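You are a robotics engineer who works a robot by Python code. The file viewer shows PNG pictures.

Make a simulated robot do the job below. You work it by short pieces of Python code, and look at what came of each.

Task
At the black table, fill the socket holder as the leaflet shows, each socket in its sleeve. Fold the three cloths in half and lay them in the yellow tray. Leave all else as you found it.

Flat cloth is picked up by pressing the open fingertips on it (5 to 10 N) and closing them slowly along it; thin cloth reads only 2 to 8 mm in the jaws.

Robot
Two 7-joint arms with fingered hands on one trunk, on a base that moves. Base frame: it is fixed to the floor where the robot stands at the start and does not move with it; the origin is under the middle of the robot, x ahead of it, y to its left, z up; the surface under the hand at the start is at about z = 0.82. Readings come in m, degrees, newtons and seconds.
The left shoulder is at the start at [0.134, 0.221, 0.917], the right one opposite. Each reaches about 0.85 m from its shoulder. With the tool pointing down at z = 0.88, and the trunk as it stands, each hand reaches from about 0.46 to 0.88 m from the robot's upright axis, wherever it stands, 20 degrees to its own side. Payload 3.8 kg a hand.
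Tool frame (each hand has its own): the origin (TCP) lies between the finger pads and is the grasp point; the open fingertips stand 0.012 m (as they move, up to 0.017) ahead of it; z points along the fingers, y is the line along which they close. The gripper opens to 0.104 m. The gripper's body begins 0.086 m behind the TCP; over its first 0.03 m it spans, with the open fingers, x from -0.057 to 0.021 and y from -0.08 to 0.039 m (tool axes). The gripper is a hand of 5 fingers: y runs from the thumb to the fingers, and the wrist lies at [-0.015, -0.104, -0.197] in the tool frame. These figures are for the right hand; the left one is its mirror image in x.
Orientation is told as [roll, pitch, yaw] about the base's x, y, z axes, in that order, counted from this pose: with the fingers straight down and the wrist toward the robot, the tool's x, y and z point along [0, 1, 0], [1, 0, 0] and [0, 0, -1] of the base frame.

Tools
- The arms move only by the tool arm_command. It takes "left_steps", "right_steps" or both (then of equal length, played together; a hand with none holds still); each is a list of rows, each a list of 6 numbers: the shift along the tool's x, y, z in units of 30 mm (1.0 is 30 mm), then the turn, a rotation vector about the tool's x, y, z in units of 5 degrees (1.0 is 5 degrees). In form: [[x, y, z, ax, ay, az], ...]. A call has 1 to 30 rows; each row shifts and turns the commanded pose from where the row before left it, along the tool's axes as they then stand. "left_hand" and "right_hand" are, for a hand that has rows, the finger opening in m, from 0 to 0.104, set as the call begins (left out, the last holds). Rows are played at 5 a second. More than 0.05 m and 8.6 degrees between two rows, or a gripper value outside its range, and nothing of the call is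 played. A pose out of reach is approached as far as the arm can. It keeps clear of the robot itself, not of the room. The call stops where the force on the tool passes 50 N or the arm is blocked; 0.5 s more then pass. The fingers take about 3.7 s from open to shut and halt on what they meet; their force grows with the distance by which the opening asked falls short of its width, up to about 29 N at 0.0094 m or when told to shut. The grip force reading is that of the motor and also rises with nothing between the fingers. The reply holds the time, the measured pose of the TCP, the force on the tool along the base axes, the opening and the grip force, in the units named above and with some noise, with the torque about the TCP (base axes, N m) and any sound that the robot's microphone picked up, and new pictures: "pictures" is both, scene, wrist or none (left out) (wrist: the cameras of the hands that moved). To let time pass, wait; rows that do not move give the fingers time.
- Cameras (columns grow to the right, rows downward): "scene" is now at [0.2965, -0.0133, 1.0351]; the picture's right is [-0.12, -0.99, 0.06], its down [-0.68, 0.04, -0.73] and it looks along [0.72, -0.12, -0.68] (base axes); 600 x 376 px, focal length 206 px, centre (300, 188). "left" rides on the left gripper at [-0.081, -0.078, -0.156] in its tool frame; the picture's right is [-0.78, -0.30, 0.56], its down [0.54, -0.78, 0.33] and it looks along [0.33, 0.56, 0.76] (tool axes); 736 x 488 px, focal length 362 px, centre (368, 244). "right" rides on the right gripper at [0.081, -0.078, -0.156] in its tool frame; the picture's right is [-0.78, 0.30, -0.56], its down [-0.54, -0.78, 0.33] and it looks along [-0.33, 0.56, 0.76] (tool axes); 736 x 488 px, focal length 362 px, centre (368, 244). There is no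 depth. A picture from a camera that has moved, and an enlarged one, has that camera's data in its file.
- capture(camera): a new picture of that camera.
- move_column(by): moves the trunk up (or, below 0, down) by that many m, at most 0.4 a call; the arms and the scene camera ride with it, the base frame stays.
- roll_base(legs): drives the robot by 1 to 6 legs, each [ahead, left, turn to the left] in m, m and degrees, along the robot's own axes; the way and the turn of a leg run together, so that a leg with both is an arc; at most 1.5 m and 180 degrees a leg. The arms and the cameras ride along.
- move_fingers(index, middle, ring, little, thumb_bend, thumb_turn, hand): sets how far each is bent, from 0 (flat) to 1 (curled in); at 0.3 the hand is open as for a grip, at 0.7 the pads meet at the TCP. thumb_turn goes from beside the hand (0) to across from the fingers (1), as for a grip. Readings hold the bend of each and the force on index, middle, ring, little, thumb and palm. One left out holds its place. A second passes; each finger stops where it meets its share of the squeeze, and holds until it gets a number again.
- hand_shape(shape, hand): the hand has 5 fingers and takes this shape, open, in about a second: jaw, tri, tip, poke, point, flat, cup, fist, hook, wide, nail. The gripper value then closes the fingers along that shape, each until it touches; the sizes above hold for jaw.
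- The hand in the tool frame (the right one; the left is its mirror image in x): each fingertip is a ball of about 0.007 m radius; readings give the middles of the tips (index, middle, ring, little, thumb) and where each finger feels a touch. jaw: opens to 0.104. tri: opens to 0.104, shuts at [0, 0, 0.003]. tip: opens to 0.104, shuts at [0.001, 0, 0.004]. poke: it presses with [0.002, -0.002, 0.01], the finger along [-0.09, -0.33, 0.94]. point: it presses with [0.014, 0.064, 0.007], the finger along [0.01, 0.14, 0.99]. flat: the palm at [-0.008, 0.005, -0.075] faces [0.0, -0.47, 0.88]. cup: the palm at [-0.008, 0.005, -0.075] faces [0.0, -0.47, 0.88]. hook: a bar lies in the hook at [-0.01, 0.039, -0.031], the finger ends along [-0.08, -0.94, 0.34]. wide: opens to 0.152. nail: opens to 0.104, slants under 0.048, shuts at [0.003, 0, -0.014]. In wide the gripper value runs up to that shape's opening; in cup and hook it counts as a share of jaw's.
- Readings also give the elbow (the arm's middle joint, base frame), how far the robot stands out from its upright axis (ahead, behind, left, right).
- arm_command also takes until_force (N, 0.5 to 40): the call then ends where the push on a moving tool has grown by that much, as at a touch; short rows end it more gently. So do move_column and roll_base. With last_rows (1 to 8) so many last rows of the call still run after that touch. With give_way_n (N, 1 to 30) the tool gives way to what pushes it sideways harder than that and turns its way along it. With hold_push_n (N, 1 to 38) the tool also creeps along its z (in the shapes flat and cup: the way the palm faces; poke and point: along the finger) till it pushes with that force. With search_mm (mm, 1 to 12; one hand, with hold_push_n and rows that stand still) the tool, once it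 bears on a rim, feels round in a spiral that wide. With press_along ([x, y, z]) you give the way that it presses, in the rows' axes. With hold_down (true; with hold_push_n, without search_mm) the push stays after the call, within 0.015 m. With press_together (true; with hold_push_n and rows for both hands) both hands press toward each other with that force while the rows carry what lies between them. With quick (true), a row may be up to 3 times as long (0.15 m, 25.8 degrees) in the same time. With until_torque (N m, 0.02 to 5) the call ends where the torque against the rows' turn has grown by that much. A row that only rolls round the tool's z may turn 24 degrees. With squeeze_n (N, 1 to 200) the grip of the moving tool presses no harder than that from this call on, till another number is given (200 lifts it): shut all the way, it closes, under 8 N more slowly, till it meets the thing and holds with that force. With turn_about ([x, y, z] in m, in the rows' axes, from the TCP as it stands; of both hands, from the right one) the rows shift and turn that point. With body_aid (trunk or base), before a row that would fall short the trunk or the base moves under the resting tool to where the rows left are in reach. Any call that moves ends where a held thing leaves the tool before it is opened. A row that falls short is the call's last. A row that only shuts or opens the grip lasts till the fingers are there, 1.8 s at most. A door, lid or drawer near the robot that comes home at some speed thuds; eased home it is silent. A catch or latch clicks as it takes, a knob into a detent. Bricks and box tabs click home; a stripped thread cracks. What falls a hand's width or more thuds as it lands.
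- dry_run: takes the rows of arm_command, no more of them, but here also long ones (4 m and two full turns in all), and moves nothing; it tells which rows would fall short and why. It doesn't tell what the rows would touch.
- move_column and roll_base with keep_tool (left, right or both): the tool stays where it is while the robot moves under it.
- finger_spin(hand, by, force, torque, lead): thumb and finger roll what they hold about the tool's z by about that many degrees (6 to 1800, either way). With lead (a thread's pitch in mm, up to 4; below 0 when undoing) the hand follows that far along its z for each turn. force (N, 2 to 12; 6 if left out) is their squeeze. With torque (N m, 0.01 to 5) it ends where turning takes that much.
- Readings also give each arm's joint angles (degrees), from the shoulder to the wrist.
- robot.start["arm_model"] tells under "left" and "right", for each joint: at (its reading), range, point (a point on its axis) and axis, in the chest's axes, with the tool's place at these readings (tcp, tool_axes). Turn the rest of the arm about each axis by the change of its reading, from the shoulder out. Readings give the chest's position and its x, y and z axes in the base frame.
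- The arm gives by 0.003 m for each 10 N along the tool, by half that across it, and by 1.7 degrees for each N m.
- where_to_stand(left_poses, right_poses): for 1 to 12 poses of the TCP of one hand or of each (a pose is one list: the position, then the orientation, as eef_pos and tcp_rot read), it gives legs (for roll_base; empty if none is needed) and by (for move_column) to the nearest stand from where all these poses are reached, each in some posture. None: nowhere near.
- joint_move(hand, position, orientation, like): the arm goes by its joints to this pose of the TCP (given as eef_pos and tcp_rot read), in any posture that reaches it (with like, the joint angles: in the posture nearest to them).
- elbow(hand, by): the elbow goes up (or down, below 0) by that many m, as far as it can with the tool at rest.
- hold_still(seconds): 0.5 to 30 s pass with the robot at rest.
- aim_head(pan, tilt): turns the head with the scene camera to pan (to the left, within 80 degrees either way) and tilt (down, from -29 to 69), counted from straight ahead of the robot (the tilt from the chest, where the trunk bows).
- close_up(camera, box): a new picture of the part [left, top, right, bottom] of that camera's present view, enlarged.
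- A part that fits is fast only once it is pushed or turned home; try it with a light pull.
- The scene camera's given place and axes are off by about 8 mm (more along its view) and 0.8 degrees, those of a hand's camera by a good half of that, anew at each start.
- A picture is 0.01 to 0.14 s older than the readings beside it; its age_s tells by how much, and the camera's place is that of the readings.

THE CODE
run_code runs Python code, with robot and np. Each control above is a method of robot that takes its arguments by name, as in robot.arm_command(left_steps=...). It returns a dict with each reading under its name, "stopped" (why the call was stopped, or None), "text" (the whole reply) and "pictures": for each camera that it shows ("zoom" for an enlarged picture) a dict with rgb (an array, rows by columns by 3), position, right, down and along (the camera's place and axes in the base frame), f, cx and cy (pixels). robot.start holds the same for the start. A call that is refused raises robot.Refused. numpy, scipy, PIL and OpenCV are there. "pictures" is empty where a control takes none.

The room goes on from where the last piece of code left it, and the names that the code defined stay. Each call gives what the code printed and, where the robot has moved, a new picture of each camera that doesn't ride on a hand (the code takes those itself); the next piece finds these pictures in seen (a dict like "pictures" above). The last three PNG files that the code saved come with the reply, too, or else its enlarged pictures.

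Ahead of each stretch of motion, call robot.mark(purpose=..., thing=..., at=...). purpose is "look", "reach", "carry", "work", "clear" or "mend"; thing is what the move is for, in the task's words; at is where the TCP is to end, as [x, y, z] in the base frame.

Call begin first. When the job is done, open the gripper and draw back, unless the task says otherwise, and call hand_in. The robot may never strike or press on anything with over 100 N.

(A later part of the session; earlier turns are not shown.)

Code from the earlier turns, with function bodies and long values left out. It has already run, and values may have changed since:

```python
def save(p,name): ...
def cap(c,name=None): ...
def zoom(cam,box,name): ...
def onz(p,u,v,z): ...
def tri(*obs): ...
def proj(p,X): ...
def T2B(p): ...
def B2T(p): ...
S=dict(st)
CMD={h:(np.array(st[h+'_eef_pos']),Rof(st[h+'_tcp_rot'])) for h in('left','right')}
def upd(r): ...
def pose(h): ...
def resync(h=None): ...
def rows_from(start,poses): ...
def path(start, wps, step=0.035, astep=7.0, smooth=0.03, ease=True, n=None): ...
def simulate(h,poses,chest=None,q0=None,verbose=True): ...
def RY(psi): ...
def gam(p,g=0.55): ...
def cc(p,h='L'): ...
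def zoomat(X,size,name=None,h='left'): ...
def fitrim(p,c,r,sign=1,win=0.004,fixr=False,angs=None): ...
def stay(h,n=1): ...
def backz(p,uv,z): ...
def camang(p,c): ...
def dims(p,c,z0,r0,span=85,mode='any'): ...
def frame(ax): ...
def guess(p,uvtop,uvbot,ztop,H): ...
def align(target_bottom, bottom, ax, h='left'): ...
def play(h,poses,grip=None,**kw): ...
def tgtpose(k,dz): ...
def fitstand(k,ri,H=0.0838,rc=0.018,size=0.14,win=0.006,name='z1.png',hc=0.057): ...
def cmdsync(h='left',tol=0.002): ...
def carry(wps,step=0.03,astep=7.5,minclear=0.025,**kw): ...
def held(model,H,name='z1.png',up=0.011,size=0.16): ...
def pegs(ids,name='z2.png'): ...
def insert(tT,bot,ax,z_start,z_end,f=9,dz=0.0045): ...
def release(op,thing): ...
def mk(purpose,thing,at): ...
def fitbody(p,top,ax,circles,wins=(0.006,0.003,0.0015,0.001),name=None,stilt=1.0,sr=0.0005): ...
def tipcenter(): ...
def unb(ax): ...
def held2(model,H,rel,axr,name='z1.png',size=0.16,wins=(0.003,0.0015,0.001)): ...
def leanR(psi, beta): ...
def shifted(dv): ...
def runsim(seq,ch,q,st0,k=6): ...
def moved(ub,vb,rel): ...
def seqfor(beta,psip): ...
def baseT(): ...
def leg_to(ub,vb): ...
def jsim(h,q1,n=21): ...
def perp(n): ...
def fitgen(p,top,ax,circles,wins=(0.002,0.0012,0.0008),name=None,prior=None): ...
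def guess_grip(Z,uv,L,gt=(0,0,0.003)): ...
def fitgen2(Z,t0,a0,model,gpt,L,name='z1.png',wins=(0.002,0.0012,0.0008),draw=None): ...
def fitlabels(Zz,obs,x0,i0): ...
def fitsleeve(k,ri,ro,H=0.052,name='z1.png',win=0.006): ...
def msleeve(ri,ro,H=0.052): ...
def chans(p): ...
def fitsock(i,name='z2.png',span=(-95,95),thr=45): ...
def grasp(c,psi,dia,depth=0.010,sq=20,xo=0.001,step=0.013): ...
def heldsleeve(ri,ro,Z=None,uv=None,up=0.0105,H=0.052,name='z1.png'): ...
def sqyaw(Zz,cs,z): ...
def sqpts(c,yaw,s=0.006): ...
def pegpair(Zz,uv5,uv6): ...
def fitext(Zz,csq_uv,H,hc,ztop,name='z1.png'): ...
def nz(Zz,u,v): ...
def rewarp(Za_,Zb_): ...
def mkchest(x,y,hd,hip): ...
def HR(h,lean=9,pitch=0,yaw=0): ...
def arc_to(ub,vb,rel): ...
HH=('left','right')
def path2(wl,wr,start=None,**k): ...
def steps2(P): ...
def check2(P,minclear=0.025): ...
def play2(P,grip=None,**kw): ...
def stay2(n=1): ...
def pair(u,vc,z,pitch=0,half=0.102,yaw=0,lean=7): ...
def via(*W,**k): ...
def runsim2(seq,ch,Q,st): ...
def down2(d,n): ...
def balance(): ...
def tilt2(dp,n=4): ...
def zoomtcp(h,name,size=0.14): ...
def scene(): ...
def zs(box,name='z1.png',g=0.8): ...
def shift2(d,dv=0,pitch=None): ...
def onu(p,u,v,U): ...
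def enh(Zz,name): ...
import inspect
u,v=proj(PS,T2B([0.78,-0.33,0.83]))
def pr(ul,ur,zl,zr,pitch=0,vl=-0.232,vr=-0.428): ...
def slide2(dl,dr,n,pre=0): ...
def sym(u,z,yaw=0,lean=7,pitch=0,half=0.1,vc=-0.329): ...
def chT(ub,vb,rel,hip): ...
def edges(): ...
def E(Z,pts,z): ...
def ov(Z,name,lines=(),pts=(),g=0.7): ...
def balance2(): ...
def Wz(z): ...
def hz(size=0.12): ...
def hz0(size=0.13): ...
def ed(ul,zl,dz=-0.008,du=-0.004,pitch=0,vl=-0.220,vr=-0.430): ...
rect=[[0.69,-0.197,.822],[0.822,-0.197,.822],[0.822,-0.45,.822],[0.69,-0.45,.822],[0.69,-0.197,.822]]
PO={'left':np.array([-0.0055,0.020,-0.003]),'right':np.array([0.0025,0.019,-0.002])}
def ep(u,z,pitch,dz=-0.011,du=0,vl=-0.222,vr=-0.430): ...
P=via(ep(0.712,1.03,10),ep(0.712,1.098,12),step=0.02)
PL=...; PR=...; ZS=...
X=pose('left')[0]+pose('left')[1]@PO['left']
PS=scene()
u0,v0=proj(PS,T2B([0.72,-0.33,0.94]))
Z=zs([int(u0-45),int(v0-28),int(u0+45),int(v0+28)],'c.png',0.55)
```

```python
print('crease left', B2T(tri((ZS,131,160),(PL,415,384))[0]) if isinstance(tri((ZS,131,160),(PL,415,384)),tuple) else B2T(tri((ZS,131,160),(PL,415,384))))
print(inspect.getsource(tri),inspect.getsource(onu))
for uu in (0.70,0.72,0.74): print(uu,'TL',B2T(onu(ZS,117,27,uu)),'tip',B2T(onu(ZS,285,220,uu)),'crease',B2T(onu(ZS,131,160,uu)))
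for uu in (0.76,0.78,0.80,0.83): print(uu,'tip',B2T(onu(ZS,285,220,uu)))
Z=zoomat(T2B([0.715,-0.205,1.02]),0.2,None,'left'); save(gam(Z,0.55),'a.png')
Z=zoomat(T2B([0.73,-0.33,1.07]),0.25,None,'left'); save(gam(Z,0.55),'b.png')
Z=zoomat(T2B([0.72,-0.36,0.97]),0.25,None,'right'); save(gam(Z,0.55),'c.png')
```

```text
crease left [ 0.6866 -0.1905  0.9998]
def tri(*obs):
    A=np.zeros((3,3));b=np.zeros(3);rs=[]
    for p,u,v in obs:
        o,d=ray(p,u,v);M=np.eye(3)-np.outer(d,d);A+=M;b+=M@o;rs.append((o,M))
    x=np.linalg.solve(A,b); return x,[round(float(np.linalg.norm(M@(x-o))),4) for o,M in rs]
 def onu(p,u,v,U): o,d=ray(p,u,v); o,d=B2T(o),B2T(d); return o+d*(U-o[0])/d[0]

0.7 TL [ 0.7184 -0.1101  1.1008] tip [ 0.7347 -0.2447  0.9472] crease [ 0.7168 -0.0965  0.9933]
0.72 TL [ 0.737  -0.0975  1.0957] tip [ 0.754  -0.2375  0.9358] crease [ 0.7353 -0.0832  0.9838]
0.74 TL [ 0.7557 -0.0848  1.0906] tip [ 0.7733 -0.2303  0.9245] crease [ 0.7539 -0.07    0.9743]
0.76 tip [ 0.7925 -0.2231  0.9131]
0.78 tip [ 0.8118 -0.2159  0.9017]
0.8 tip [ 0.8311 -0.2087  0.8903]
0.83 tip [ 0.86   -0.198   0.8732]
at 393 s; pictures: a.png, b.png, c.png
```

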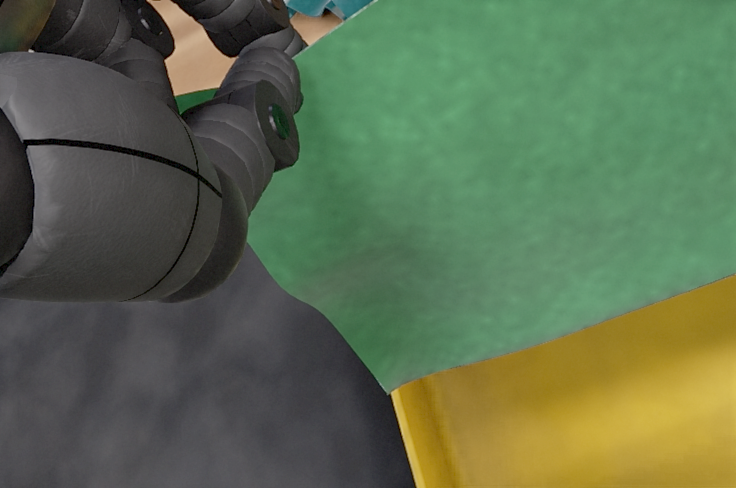

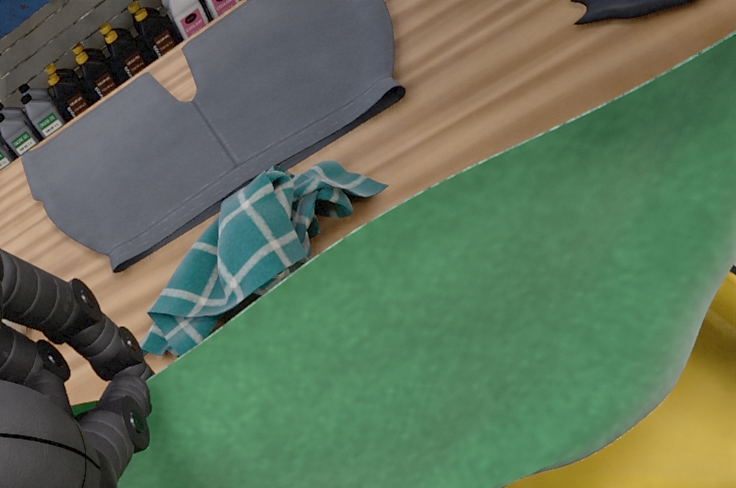

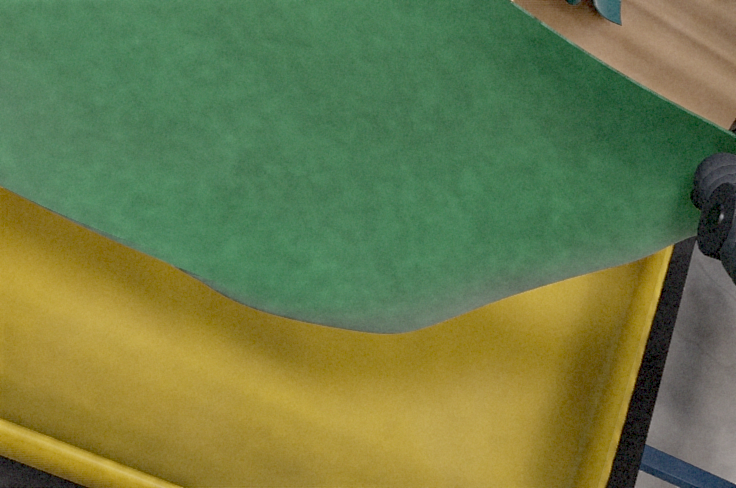

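```python
def pp(h,X,pitch,yaw=0,lean=7):
    Rm=HR(h,lean,pitch,yaw); return (T2B(X)-Rm@PO[h],Rm)
mk('mend','green cloth',T2B([0.58,-0.36,1.20]))
W={'left':pp('left',[0.60,-0.235,1.075],25),'right':pp('right',[0.59,-0.385,1.20],35)}
P=via(W,step=0.025)
if check2(P):
    r=play2(P)
    r=upd(robot.move_fingers(thumb_bend=0.5,hand='left')); resync()
    r=upd(robot.hold_still(seconds=0.6)); resync()
    PL=cc(cap('left'),'L'); PR=cc(cap('right'),'R'); save(gam(PL,0.7),'a.png'); save(gam(PR,0.7),'b.png')
    PS=scene(); u0,v0=proj(PS,T2B([0.6,-0.34,1.0])); print(u0,v0); ZS=zs([int(u0-175),0,int(u0+175),220],'c.png')
```

```text
sim n 8 maxerr 0.0mm 0.0deg min clear 99 at row 0 sphere 19 qend [ 68.  62. -33. 124.  52. -71.  45.]
sim n 8 maxerr 0.0mm 0.0deg min clear 305 at row 3 sphere 11 qend [ 154.   18. -107.  106. -115.   74.  -80.]
['every row is in reach']
left T [ 0.5833 -0.23    1.0626] miss [-0.2 -0.1 -0.6] F [0.0, -0.5, 0.0] open 0.0014 grip 0.1 ff [0.0, 0.0, 0.0, 0.0, 0.1, 0.0] q [68, 62, -33, 124, 52, -70, 45]
right T [ 0.575  -0.387   1.1866] miss [-0.8  0.3 -0.6] F [-0.1, -0.1, -0.5] open 0.0032 grip 0.1 ff [0.1, 0.0, 0.0, 0.0, 0.0, 0.0] q [152, 19, -105, 107, -118, 76, -80]
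293.5428529851398 118.08054454164126
at 398 s; pictures: scene, a.png, b.png, c.png
```

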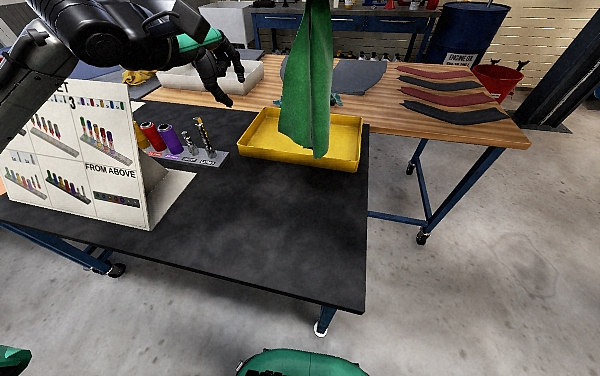

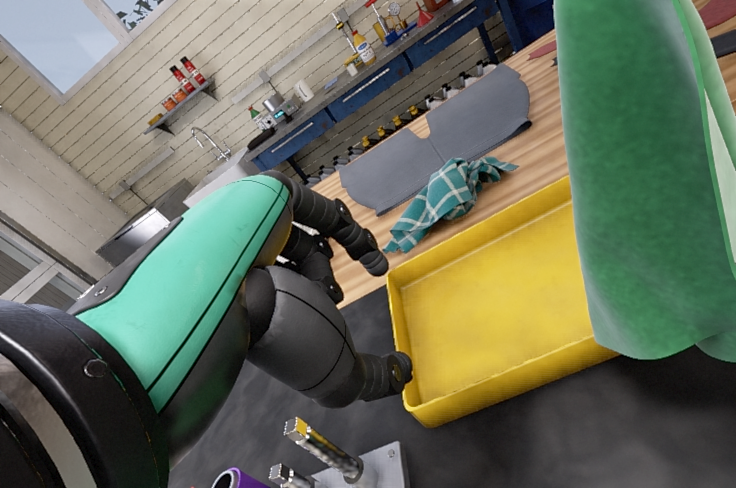

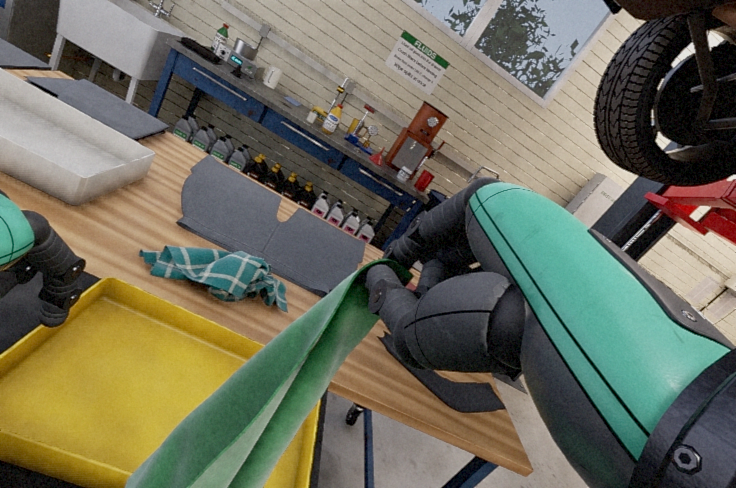

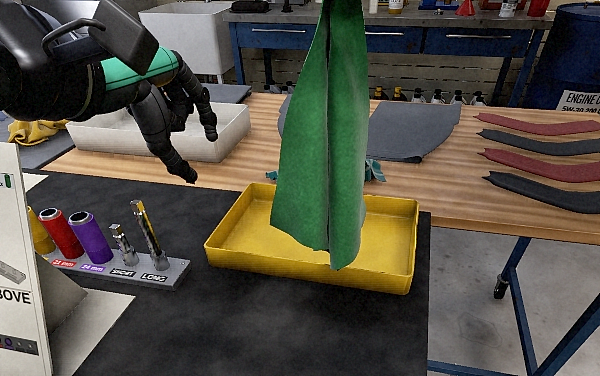

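```python
for q in [(335,271),(328,250),(314,251),(271,224),(362,245)]: print(q,[np.round(onu(ZS,*q,uu),3).tolist() for uu in (0.55,0.59,0.63)])
u0,v0=proj(PS,T2B([0.59,-0.37,0.96])); Za=zs([int(u0-64),int(v0-45),int(u0+64),int(v0+35)],'a.png',0.55)
Zb=cc(zoom('left',[500,200,736,400],'b.png'),'L'); save(gam(Zb,0.7),'b.png')
u0,v0=proj(PS,T2B([0.59,-0.37,1.1])); Zc=zs([int(u0-90),0,int(u0+90),113],'c.png',0.55)
```

```text
(335, 271) [[0.55, -0.394, 0.939], [0.59, -0.387, 0.905], [0.63, -0.381, 0.871]]
(328, 250) [[0.55, -0.385, 0.97], [0.59, -0.377, 0.94], [0.63, -0.369, 0.909]]
(314, 251) [[0.55, -0.367, 0.966], [0.59, -0.358, 0.935], [0.63, -0.348, 0.904]]
(271, 224) [[0.55, -0.316, 0.997], [0.59, -0.301, 0.97], [0.63, -0.285, 0.943]]
(362, 245) [[0.55, -0.424, 0.983], [0.59, -0.421, 0.954], [0.63, -0.418, 0.925]]
at 400 s; pictures: a.png, b.png, c.png
```

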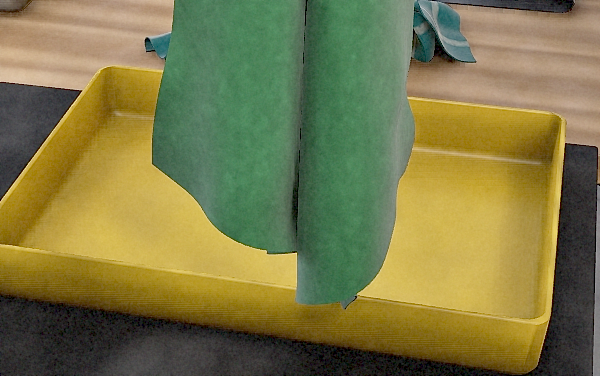

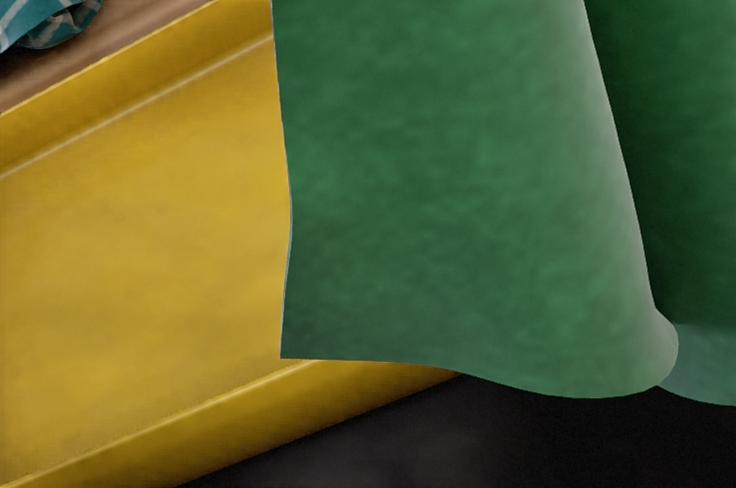

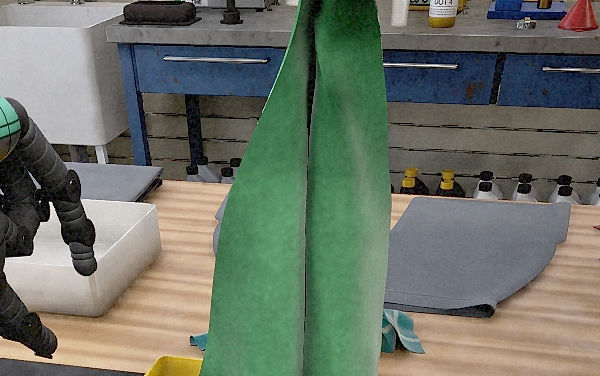

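```python
x,e=tri((Za,152,163),(Zb,281,357)); print(B2T(x),e)
PL=cc(cap('left'),'L'); save(gam(PL,0.7),'a.png')
import time; time.sleep(1.5)
PL2=cc(cap('left'),'L'); save(gam(PL2,0.7),'b.png')
u0,v0=proj(PS,T2B([0.59,-0.37,0.96])); Za2=zs([int(u0-64),int(v0-45),int(u0+64),int(v0+35)],'c.png',0.55)
```

```text
[ 0.5795 -0.2986  0.982 ] [0.0039, 0.0039]
at 402 s; pictures: a.png, b.png, c.png
```

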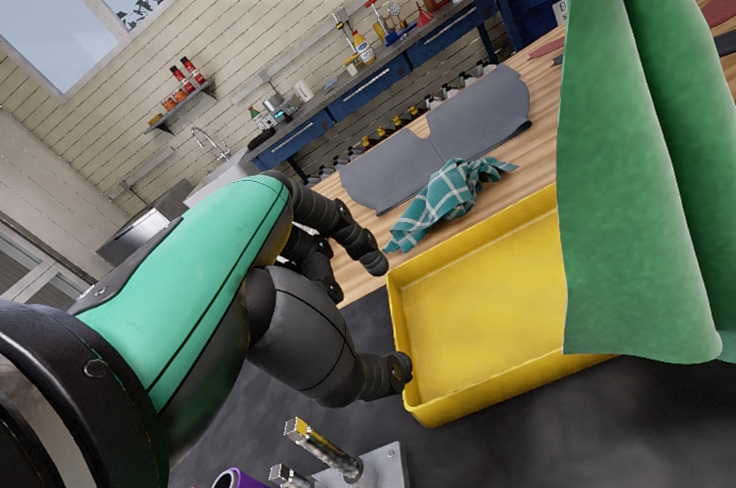

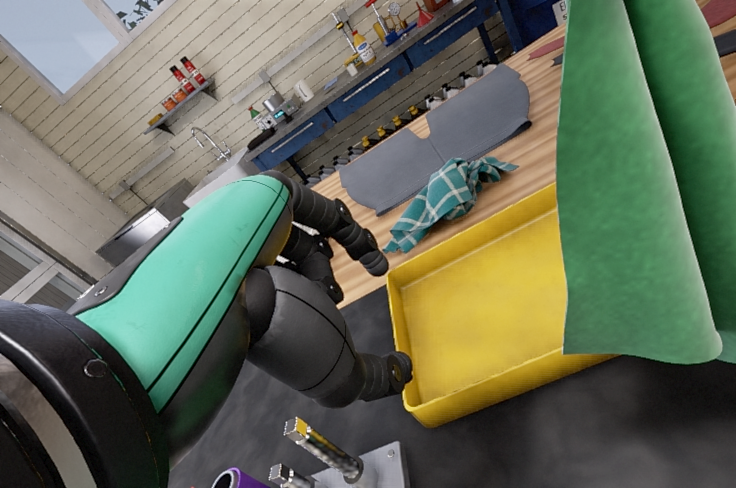

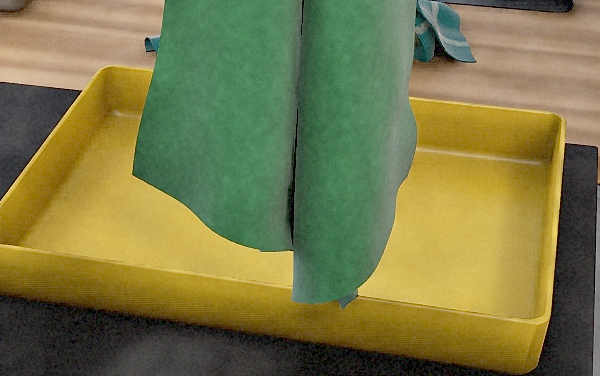

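```python
Zb2=cc(zoom('left',[500,160,736,400],'b.png'),'L'); save(gam(Zb2,0.7),'b.png')
C,e=tri((Za2,133,175),(PL2,564,353)); print(B2T(C),e, np.linalg.norm(C-(pose('right')[0]+pose('right')[1]@PO['right'])))
def epi(Z1,p1,Z2,curve):
    best=None; curve=np.array(curve,float)
    for i in range(len(curve)-1):
        for t in np.linspace(0,1,30):
            q=curve[i]*(1-t)+curve[i+1]*t; x,e=tri((Z1,*p1),(Z2,*q))
            if best is None or e[0]<best[0]: best=(e[0],np.round(B2T(x),4),np.round(q))
    return best
edgeL=[(564,353),(566,300),(566,275),(557,200),(557,140),(562,60),(566,0)]
for p in [(140,130),(150,85),(157,45),(163,2)]: print('top edge',epi(Za2,p,PL2,edgeL))
botL=[(564,353),(610,354),(650,360),(690,364),(718,357)]
for p in [(155,185),(185,203),(215,233)]: print('side edge',epi(Za2,p,PL2,botL))
print(B2T(PL2['position']))
```

```text
[ 0.5634 -0.2995  0.9889] [0.0007, 0.0007] 0.2287641848141999
top edge (0.0002, array([ 0.5607, -0.306 ,  1.0124]), array([565., 327.]))
top edge (0.0, array([ 0.5612, -0.313 ,  1.0332]), array([566., 293.]))
top edge (0.0003, array([ 0.5614, -0.3176,  1.0498]), array([565., 265.]))
top edge (0.0001, array([ 0.5628, -0.3216,  1.0665]), array([561., 231.]))
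side edge (0.0001, array([ 0.56  , -0.31  ,  0.9867]), array([588., 354.]))
side edge (0.0, array([ 0.5431, -0.3292,  0.9911]), array([647., 360.]))
side edge (0.0, array([ 0.5473, -0.3402,  0.9744]), array([671., 362.]))
[ 0.437  -0.2896  1.1771]
at 402 s; pictures: b.png
```

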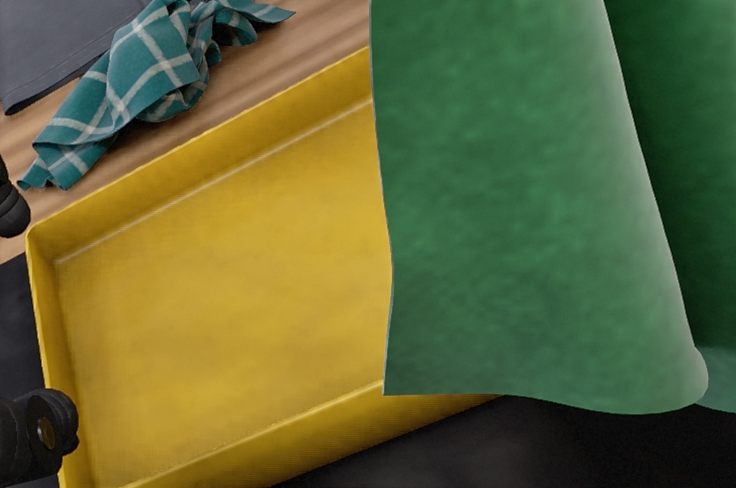

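```python
h='left'
G=np.array([0.560,-0.319,1.006]); Rg=HR(h,45,0,0); ap=B2T(Rg[:,2]); print(ap)
cmdsync(h,0.001)
pre=(T2B(G-ap*0.05),Rg)
poses=path(CMD[h],[pre],step=0.02)
o=simulate(h,poses+path(pre,[(T2B(G),Rg)]))
d=robot.dry_run(left_steps=rows_from(CMD[h],poses+path(pre,[(T2B(G),Rg)]))); print([l for l in d['text'].split('\n') if 'fingertips at' not in l])
```

```text
[-0.     -0.7071 -0.7071]
sim n 11 maxerr 0.1mm 0.0deg min clear 75 at row 8 sphere 10 qend [ 57.  55. -29. 114.  81. -63.  53.]
['every row is in reach']
at 402 s; pictures: scene
```

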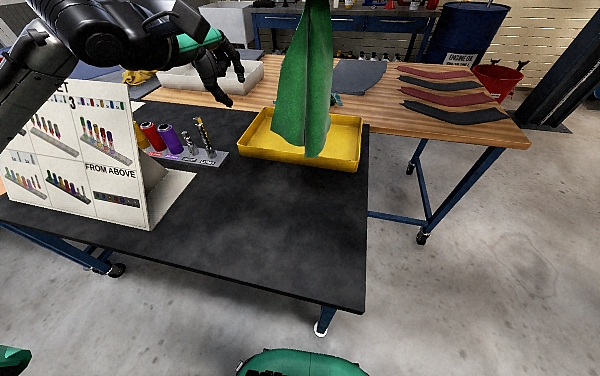

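```python
mk('mend','green cloth',T2B(G))
r=play(h,poses,grip=0.045); print(S['left_shape'],S['left_fingertips'],B2T(pose(h)[0]))
PL3=cc(cap('left'),'L'); ov(PL3,'a.png',[],[(B2T(C),'red'),(G,'yellow')],0.7)
u0,v0=proj(PS,T2B([0.56,-0.31,1.02])); Za3=zs([int(u0-64),int(v0-45),int(u0+64),int(v0+35)],'c.png',0.55); ov(Za3,'c.png',[],[(B2T(C),'red'),(G,'yellow')],0.9)
```

```text
tip [[0.0002, 0.03, 0.0045], [0.0094, -0.0041, -0.0483], [0.0253, -0.0068, -0.0561], [0.0359, -0.0078, -0.0619], [-0.0003, -0.0309, 0.0021]] [ 0.5597 -0.2844  1.042 ]
at 404 s; pictures: scene, a.png, c.png
```

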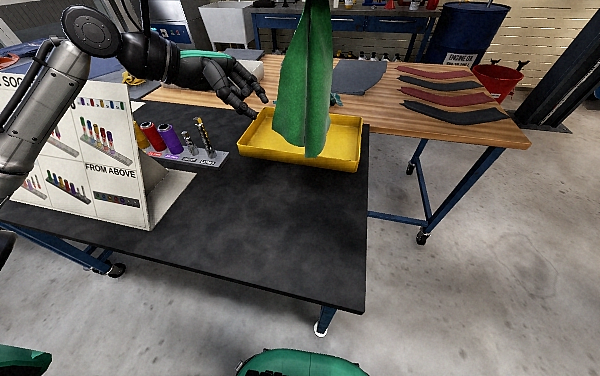

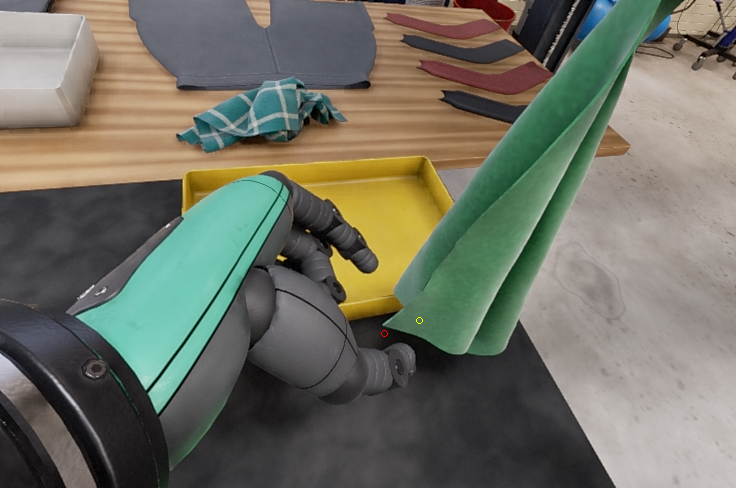

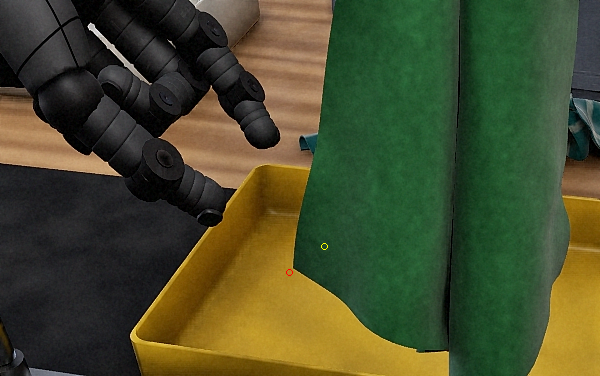

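```python
Zb3=cc(zoom('left',[340,220,550,360],'b.png'),'L'); save(gam(Zb3,0.8),'b.png')
C2,e=tri((Za3,294,268),(PL3,383,325)); print(B2T(C2),e, np.linalg.norm(C2-(pose('right')[0]+pose('right')[1]@PO['right'])))
edgeL=[(383,325),(410,305),(435,280),(455,243),(490,205),(520,175),(560,135)]
for p in [(297,235),(303,200),(312,150),(322,90)]: print('top edge',epi(Za3,p,PL3,edgeL))
for z in (0.97,0.95,0.93,0.91): print(z,B2T(onz(PL3,396,293,z)))
```

```text
[ 0.5692 -0.3002  0.988 ] [0.0004, 0.0004] 0.22879203284019803
top edge (0.0001, array([ 0.5663, -0.3044,  1.006 ]), array([395., 316.]))
top edge (0.0001, array([ 0.5639, -0.3102,  1.0242]), array([412., 303.]))
top edge (0.0, array([ 0.5633, -0.3168,  1.0464]), array([432., 283.]))
top edge (0.0002, array([ 0.5673, -0.322 ,  1.0684]), array([450., 252.]))
0.97 [ 0.6005 -0.325   0.97  ]
0.95 [ 0.6108 -0.333   0.95  ]
0.93 [ 0.6211 -0.3411  0.93  ]
0.91 [ 0.6314 -0.3491  0.91  ]
at 404 s; pictures: b.png
```

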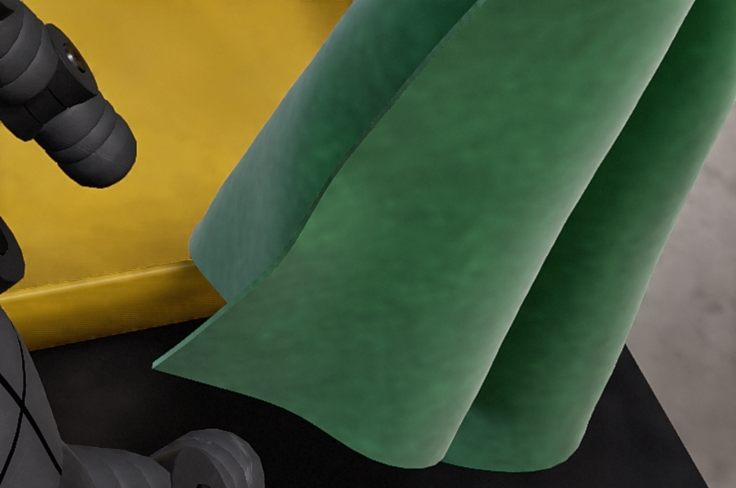

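```python
G=np.array([0.562,-0.3195,1.003])
poses=path(CMD[h],[(T2B(G-ap*0.003),Rg)],step=0.016)
r=play(h,poses,grip=0.04)
r=play(h,stay(h,1)*9 if len(stay(h,1))==1 else stay(h,9),grip=0.0,squeeze_n=12); print(S['left_opening'],S['left_grip_force'],S['left_fingertips'][::4])
Z=zoomat(T2B(G),0.12,None,'left'); save(gam(Z,0.7),'a.png')
Za3=zs([int(u0-64),int(v0-45),int(u0+64),int(v0+35)],'c.png',0.55)
```

```text
0.0 11.8 [[-0.0012, 0.0044, 0.005], [0.0001, -0.009, 0.0043]]
at 410 s; pictures: scene, a.png, c.png
```

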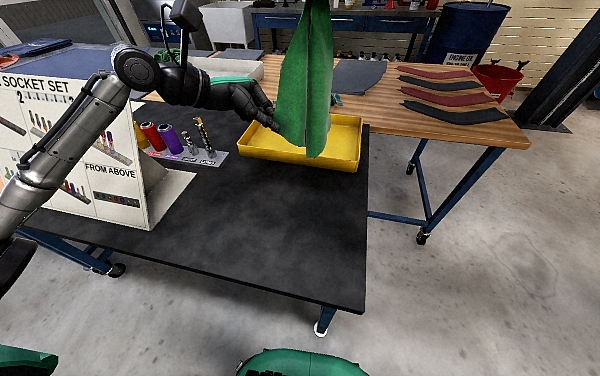

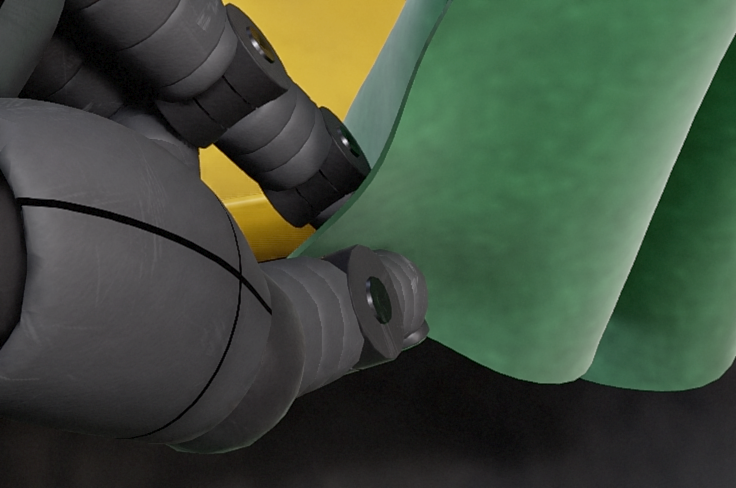

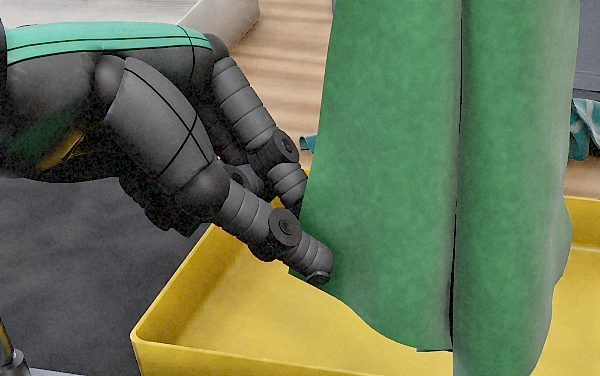

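```python
PO['left']=np.array([-0.0005,-0.002,0.004])
for h in HH: cmdsync(h,0.001)
def lev(ang,c,pl,pr_,leanl,D=0.211):
    d=np.array([0,np.cos(np.radians(ang)),-np.sin(np.radians(ang))])*D/2
    return {'left':pp('left',np.array(c)+d,pl,0,leanl),'right':pp('right',np.array(c)-d,pr_)}
P=via(lev(50,[0.595,-0.345,1.115],5,32,33,0.209),lev(25,[0.645,-0.334,1.115],10,24,17),lev(0,[0.70,-0.326,1.10],15,15,3,0.213),step=0.022,smooth=0.01)
print([round(float(np.linalg.norm(a[0]+a[1]@PO['left']-b[0]-b[1]@PO['right'])),3) for a,b in zip(P['left'],P['right'])])
if check2(P):
    r=play2(P); r=upd(robot.hold_still(seconds=0.5)); resync()
    PL=cc(cap('left'),'L'); PR=cc(cap('right'),'R'); save(gam(PL,0.7),'a.png'); save(gam(PR,0.7),'b.png')
    ZS=zs([int(u-130),int(v-115),int(u+130),int(v+48)],'c.png')
```

```text
[0.209, 0.209, 0.206, 0.203, 0.203, 0.204, 0.205, 0.205, 0.207, 0.211, 0.213]
sim n 11 maxerr 0.0mm 0.0deg min clear 78 at row 0 sphere 10 qend [ 93.  38. -46.  83.  53. -79.  27.]
sim n 11 maxerr 0.0mm 0.0deg min clear 319 at row 10 sphere 11 qend [ 137.   22. -109.   87. -106.   64. -101.]
['every row is in reach']
left T [ 0.7006 -0.2187  1.1047] miss [-0.3  0.1  0.3] F [-0.1, 0.1, -0.2] open 0.0 grip 11.4 ff [0.1, 0.0, 0.0, 0.0, 0.0, 0.1] q [93, 38, -46, 84, 53, -80, 27]
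right T [ 0.6817 -0.4357  1.0946] miss [-0.7 -0.8  1.7] F [0.1, 0.1, 0.0] open 0.0032 grip 0.0 ff [0.0, 0.0, 0.0, 0.0, 0.0, 0.0] q [136, 22, -108, 87, -106, 65, -101]
at 414 s; pictures: scene, a.png, b.png, c.png
```

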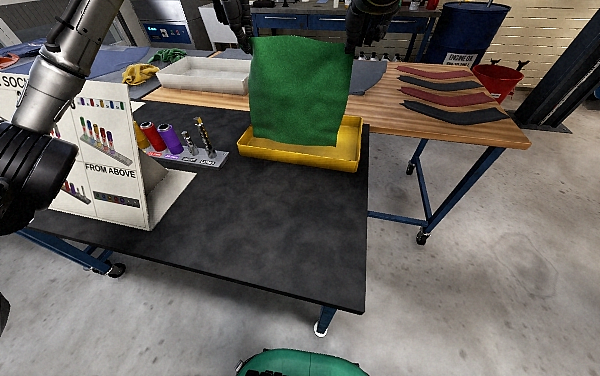

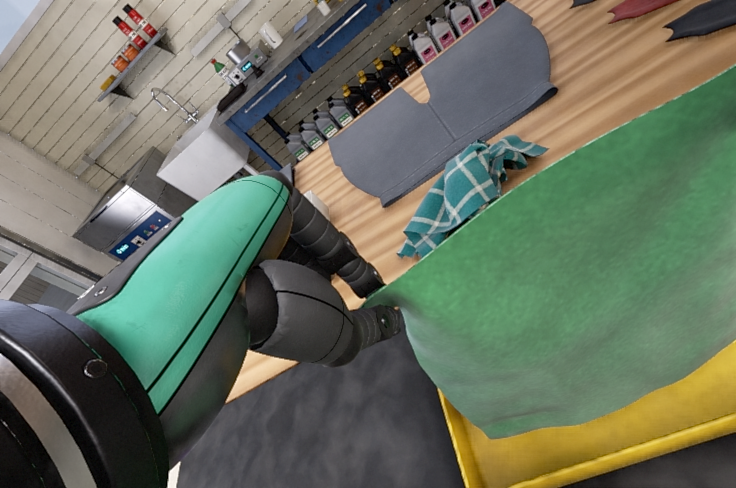

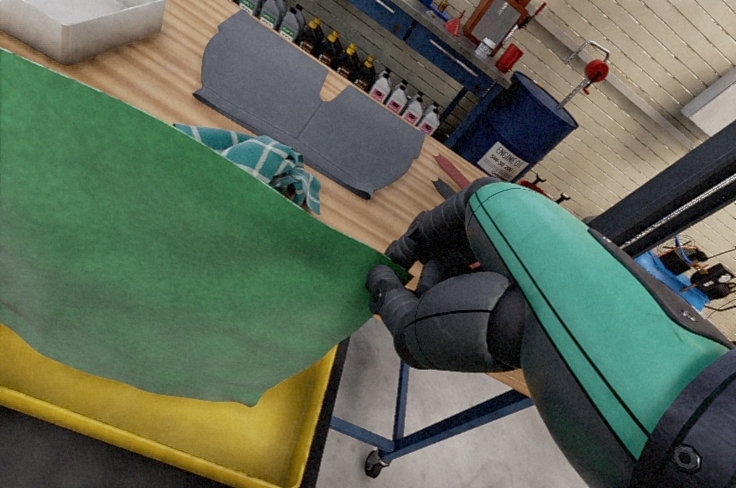

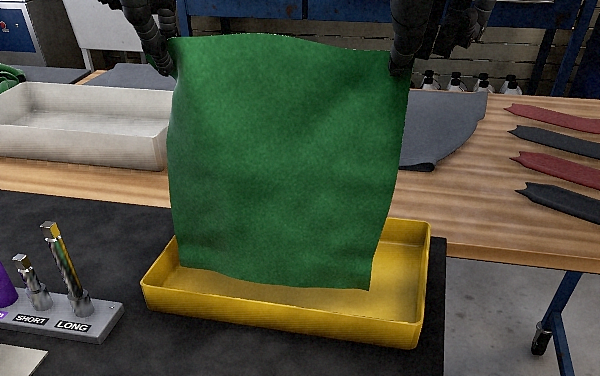

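```python
for a,b,Pp in (((180,265),(492,438),PL),((369,289),(252,406),PR)):
    x,e=tri((ZS,*a),(Pp,*b)); print(B2T(x),e)
PS=scene(); X=pose('left')[0]
u0,v0=proj(PS,X); Z=zs([int(u0-30),int(v0-22),int(u0+40),int(v0+22)],'c.png',0.5)
Z=zoomat(X,0.1,None,'left'); save(gam(Z,0.6),'a.png')
print(onu(ZS,168,38,0.70),onu(ZS,412,66,0.70))
```

```text
[ 0.6974 -0.185   0.8716] [0.001, 0.001]
[ 0.7098 -0.4345  0.8613] [0.0021, 0.0021]
[ 0.7    -0.2225  1.1173] [ 0.7    -0.4443  1.1034]
at 415 s; pictures: c.png, a.png
```

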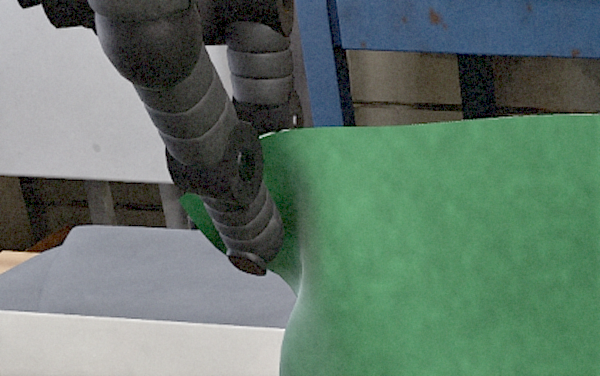

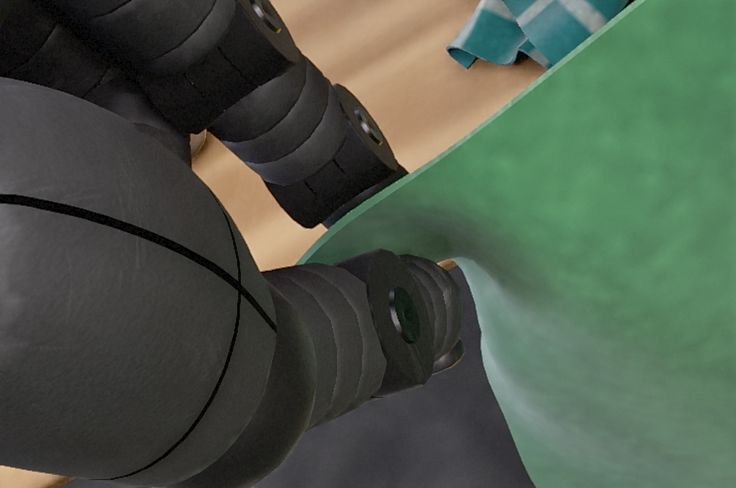

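```python
def cf(u,z,pitch,dzl=-0.008,dul=0,vl=-0.208,vr=-0.434,leanl=0):
    return {'left':pp('left',[u+dul,vl,z+dzl],pitch,0,leanl),'right':pp('right',[u,vr,z],pitch,0,10)}
mk('mend','green cloth',T2B([0.84,-0.326,0.955]))
P=via(cf(0.712,1.072,17),cf(0.745,1.053,20),cf(0.80,1.005,28),cf(0.85,0.957,34),step=0.012,smooth=0.008)
if check2(P):
    r=play2(P)
    PL=cc(cap('left'),'L'); PR=cc(cap('right'),'R'); save(gam(PL,0.7),'a.png'); save(gam(PR,0.7),'b.png')
    ZS=zs([int(u-80),int(v-60),int(u+80),int(v+40)],'c.png')
```

```text
sim n 20 maxerr 0.0mm 0.0deg min clear 55 at row 17 sphere 23 qend [ 80.  25. -52.  56.  31. -34.  28.]
sim n 20 maxerr 0.0mm 0.0deg min clear 312 at row 9 sphere 11 qend [ 112.   13. -118.   63. -150.   40.  -76.]
['every row is in reach']
left T [ 0.8495 -0.2073  0.9534] miss [ 0.1  0.1 -0. ] F [-0.3, -0.8, 0.3] open 0.0 grip 11.8 ff [0.1, 0.0, 0.0, 0.0, 0.0, 0.1] q [80, 25, -51, 56, 31, -34, 28]
right T [ 0.8347 -0.4363  0.9433] miss [-0.9 -0.1 -1.1] F [0.0, 0.5, -0.1] open 0.0032 grip 0.1 ff [0.0, 0.1, 0.0, 0.1, 0.1, 0.0] q [112, 13, -118, 63, -149, 39, -77]
at 420 s; pictures: scene, a.png, b.png, c.png
```

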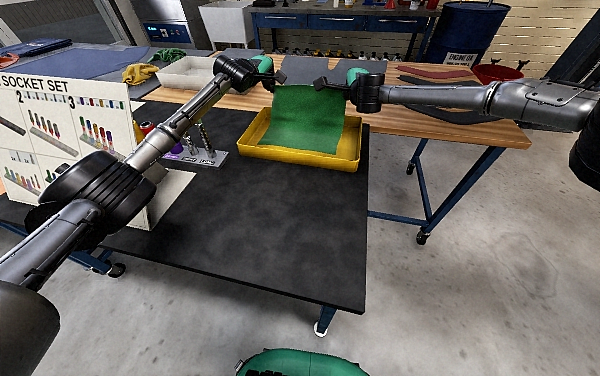

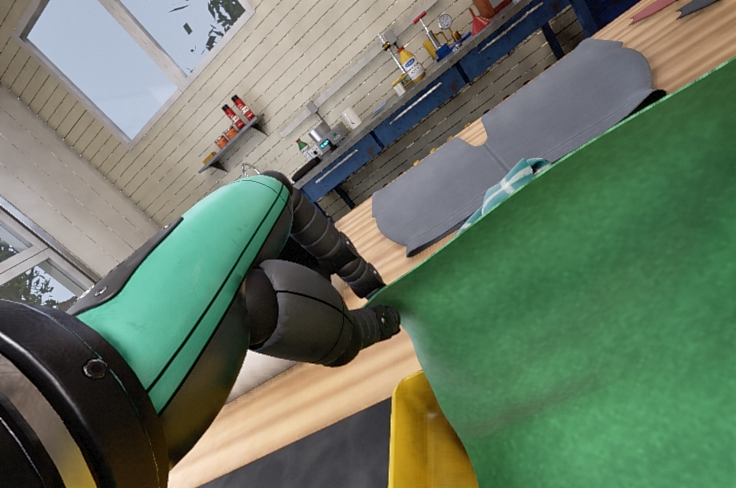

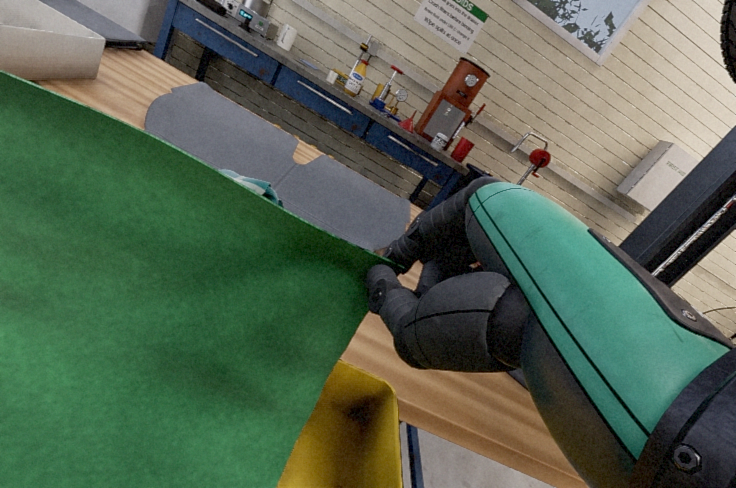

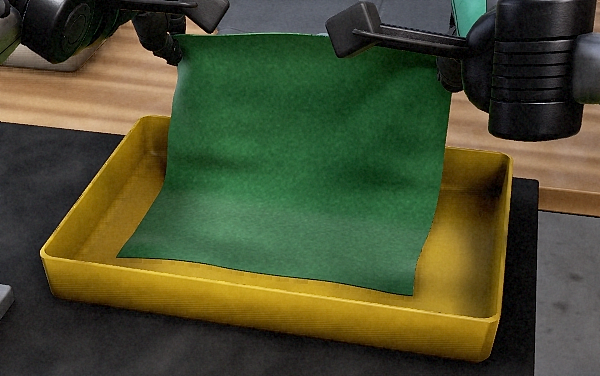

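```python
print(E(ZS,[(117,256),(190,261),(260,274),(340,283),(413,295)],0.823))
P=via(cf(0.846,0.938,32,-0.005),cf(0.812,0.925,28,-0.004),cf(0.778,0.895,22,-0.002),step=0.010,smooth=0.006)
if check2(P):
    r=play2(P)
    PL=cc(cap('left'),'L'); PR=cc(cap('right'),'R'); save(gam(PL,0.7),'a.png'); save(gam(PR,0.7),'b.png')
    ZS=zs([int(u-80),int(v-60),int(u+80),int(v+40)],'c.png')
```

```text
[[0.7207, -0.1788], [0.7264, -0.2437], [0.7207, -0.3073], [0.7221, -0.3755], [0.7184, -0.4364]]
sim n 12 maxerr 0.1mm 0.0deg min clear 47 at row 11 sphere 20 qend [ 73.  35. -52.  74.  35. -48.  30.]
sim n 12 maxerr 0.1mm 0.0deg min clear 317 at row 11 sphere 11 qend [ 114.   18. -119.   79. -141.   46.  -78.]
['every row is in reach']
left T [ 0.7778 -0.2078  0.8979] miss [-0.6 -0.2  0.4] F [-0.1, -0.7, 0.3] open 0.0 grip 11.5 ff [0.0, 0.0, 0.0, 0.1, 0.0, 0.1] q [74, 35, -53, 74, 35, -48, 32]
right T [ 0.7613 -0.4364  0.8855] miss [ 0.  -0.3 -0.2] F [0.1, 0.3, 0.0] open 0.0032 grip 0.0 ff [0.0, 0.1, 0.0, 0.0, 0.0, 0.0] q [114, 18, -120, 79, -141, 46, -77]
at 423 s; pictures: scene, a.png, b.png, c.png
```

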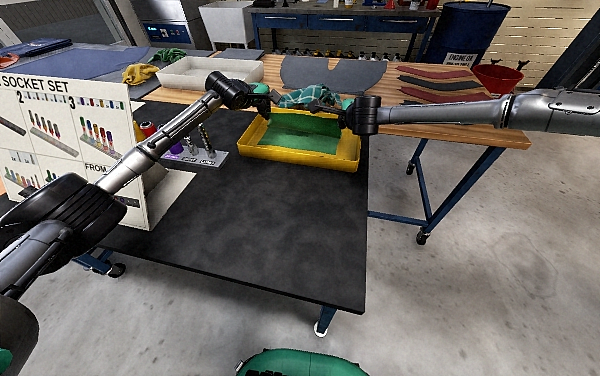

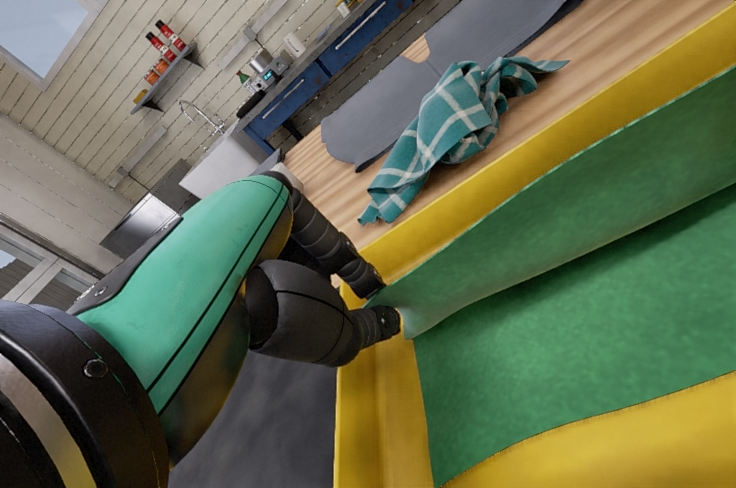

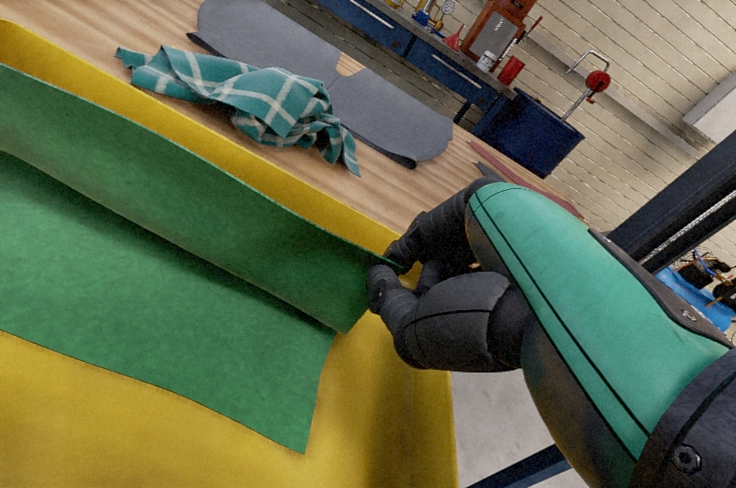

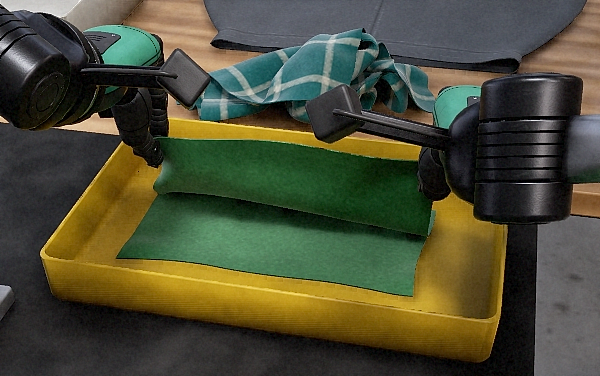

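```python
P=via(cf(0.755,0.870,18,-0.001,0.002,-0.198,-0.425),cf(0.739,0.845,13,-0.002,0.004,-0.191,-0.419),step=0.010,smooth=0.006)
if check2(P):
    r=play2(P)
    PL=cc(cap('left'),'L'); PR=cc(cap('right'),'R'); save(gam(PL,0.7),'a.png'); save(gam(PR,0.7),'b.png')
    ZS=zs([int(u-80),int(v-60),int(u+80),int(v+40)],'c.png')
```

```text
sim n 8 maxerr 0.0mm 0.0deg min clear 33 at row 7 sphere 19 qend [ 71.  38. -54.  75.  42. -52.  28.]
sim n 8 maxerr 0.0mm 0.0deg min clear 302 at row 7 sphere 11 qend [ 112.   16. -119.   80. -133.   47.  -80.]
['every row is in reach']
left T [ 0.7446 -0.1912  0.847 ] miss [ 0.4 -0.8 -0.3] F [0.0, -0.5, 0.2] open 0.0 grip 12.0 ff [0.0, 0.0, 0.0, 0.0, 0.0, 0.1] q [71, 38, -54, 75, 42, -52, 27]
right T [ 0.7213 -0.4207  0.8387] miss [0.3 0.4 0.3] F [0.0, 0.3, 0.0] open 0.0032 grip 0.0 ff [0.0, 0.0, 0.1, 0.1, 0.1, 0.0] q [112, 16, -119, 80, -133, 48, -80]
at 424 s; pictures: scene, a.png, b.png, c.png
```

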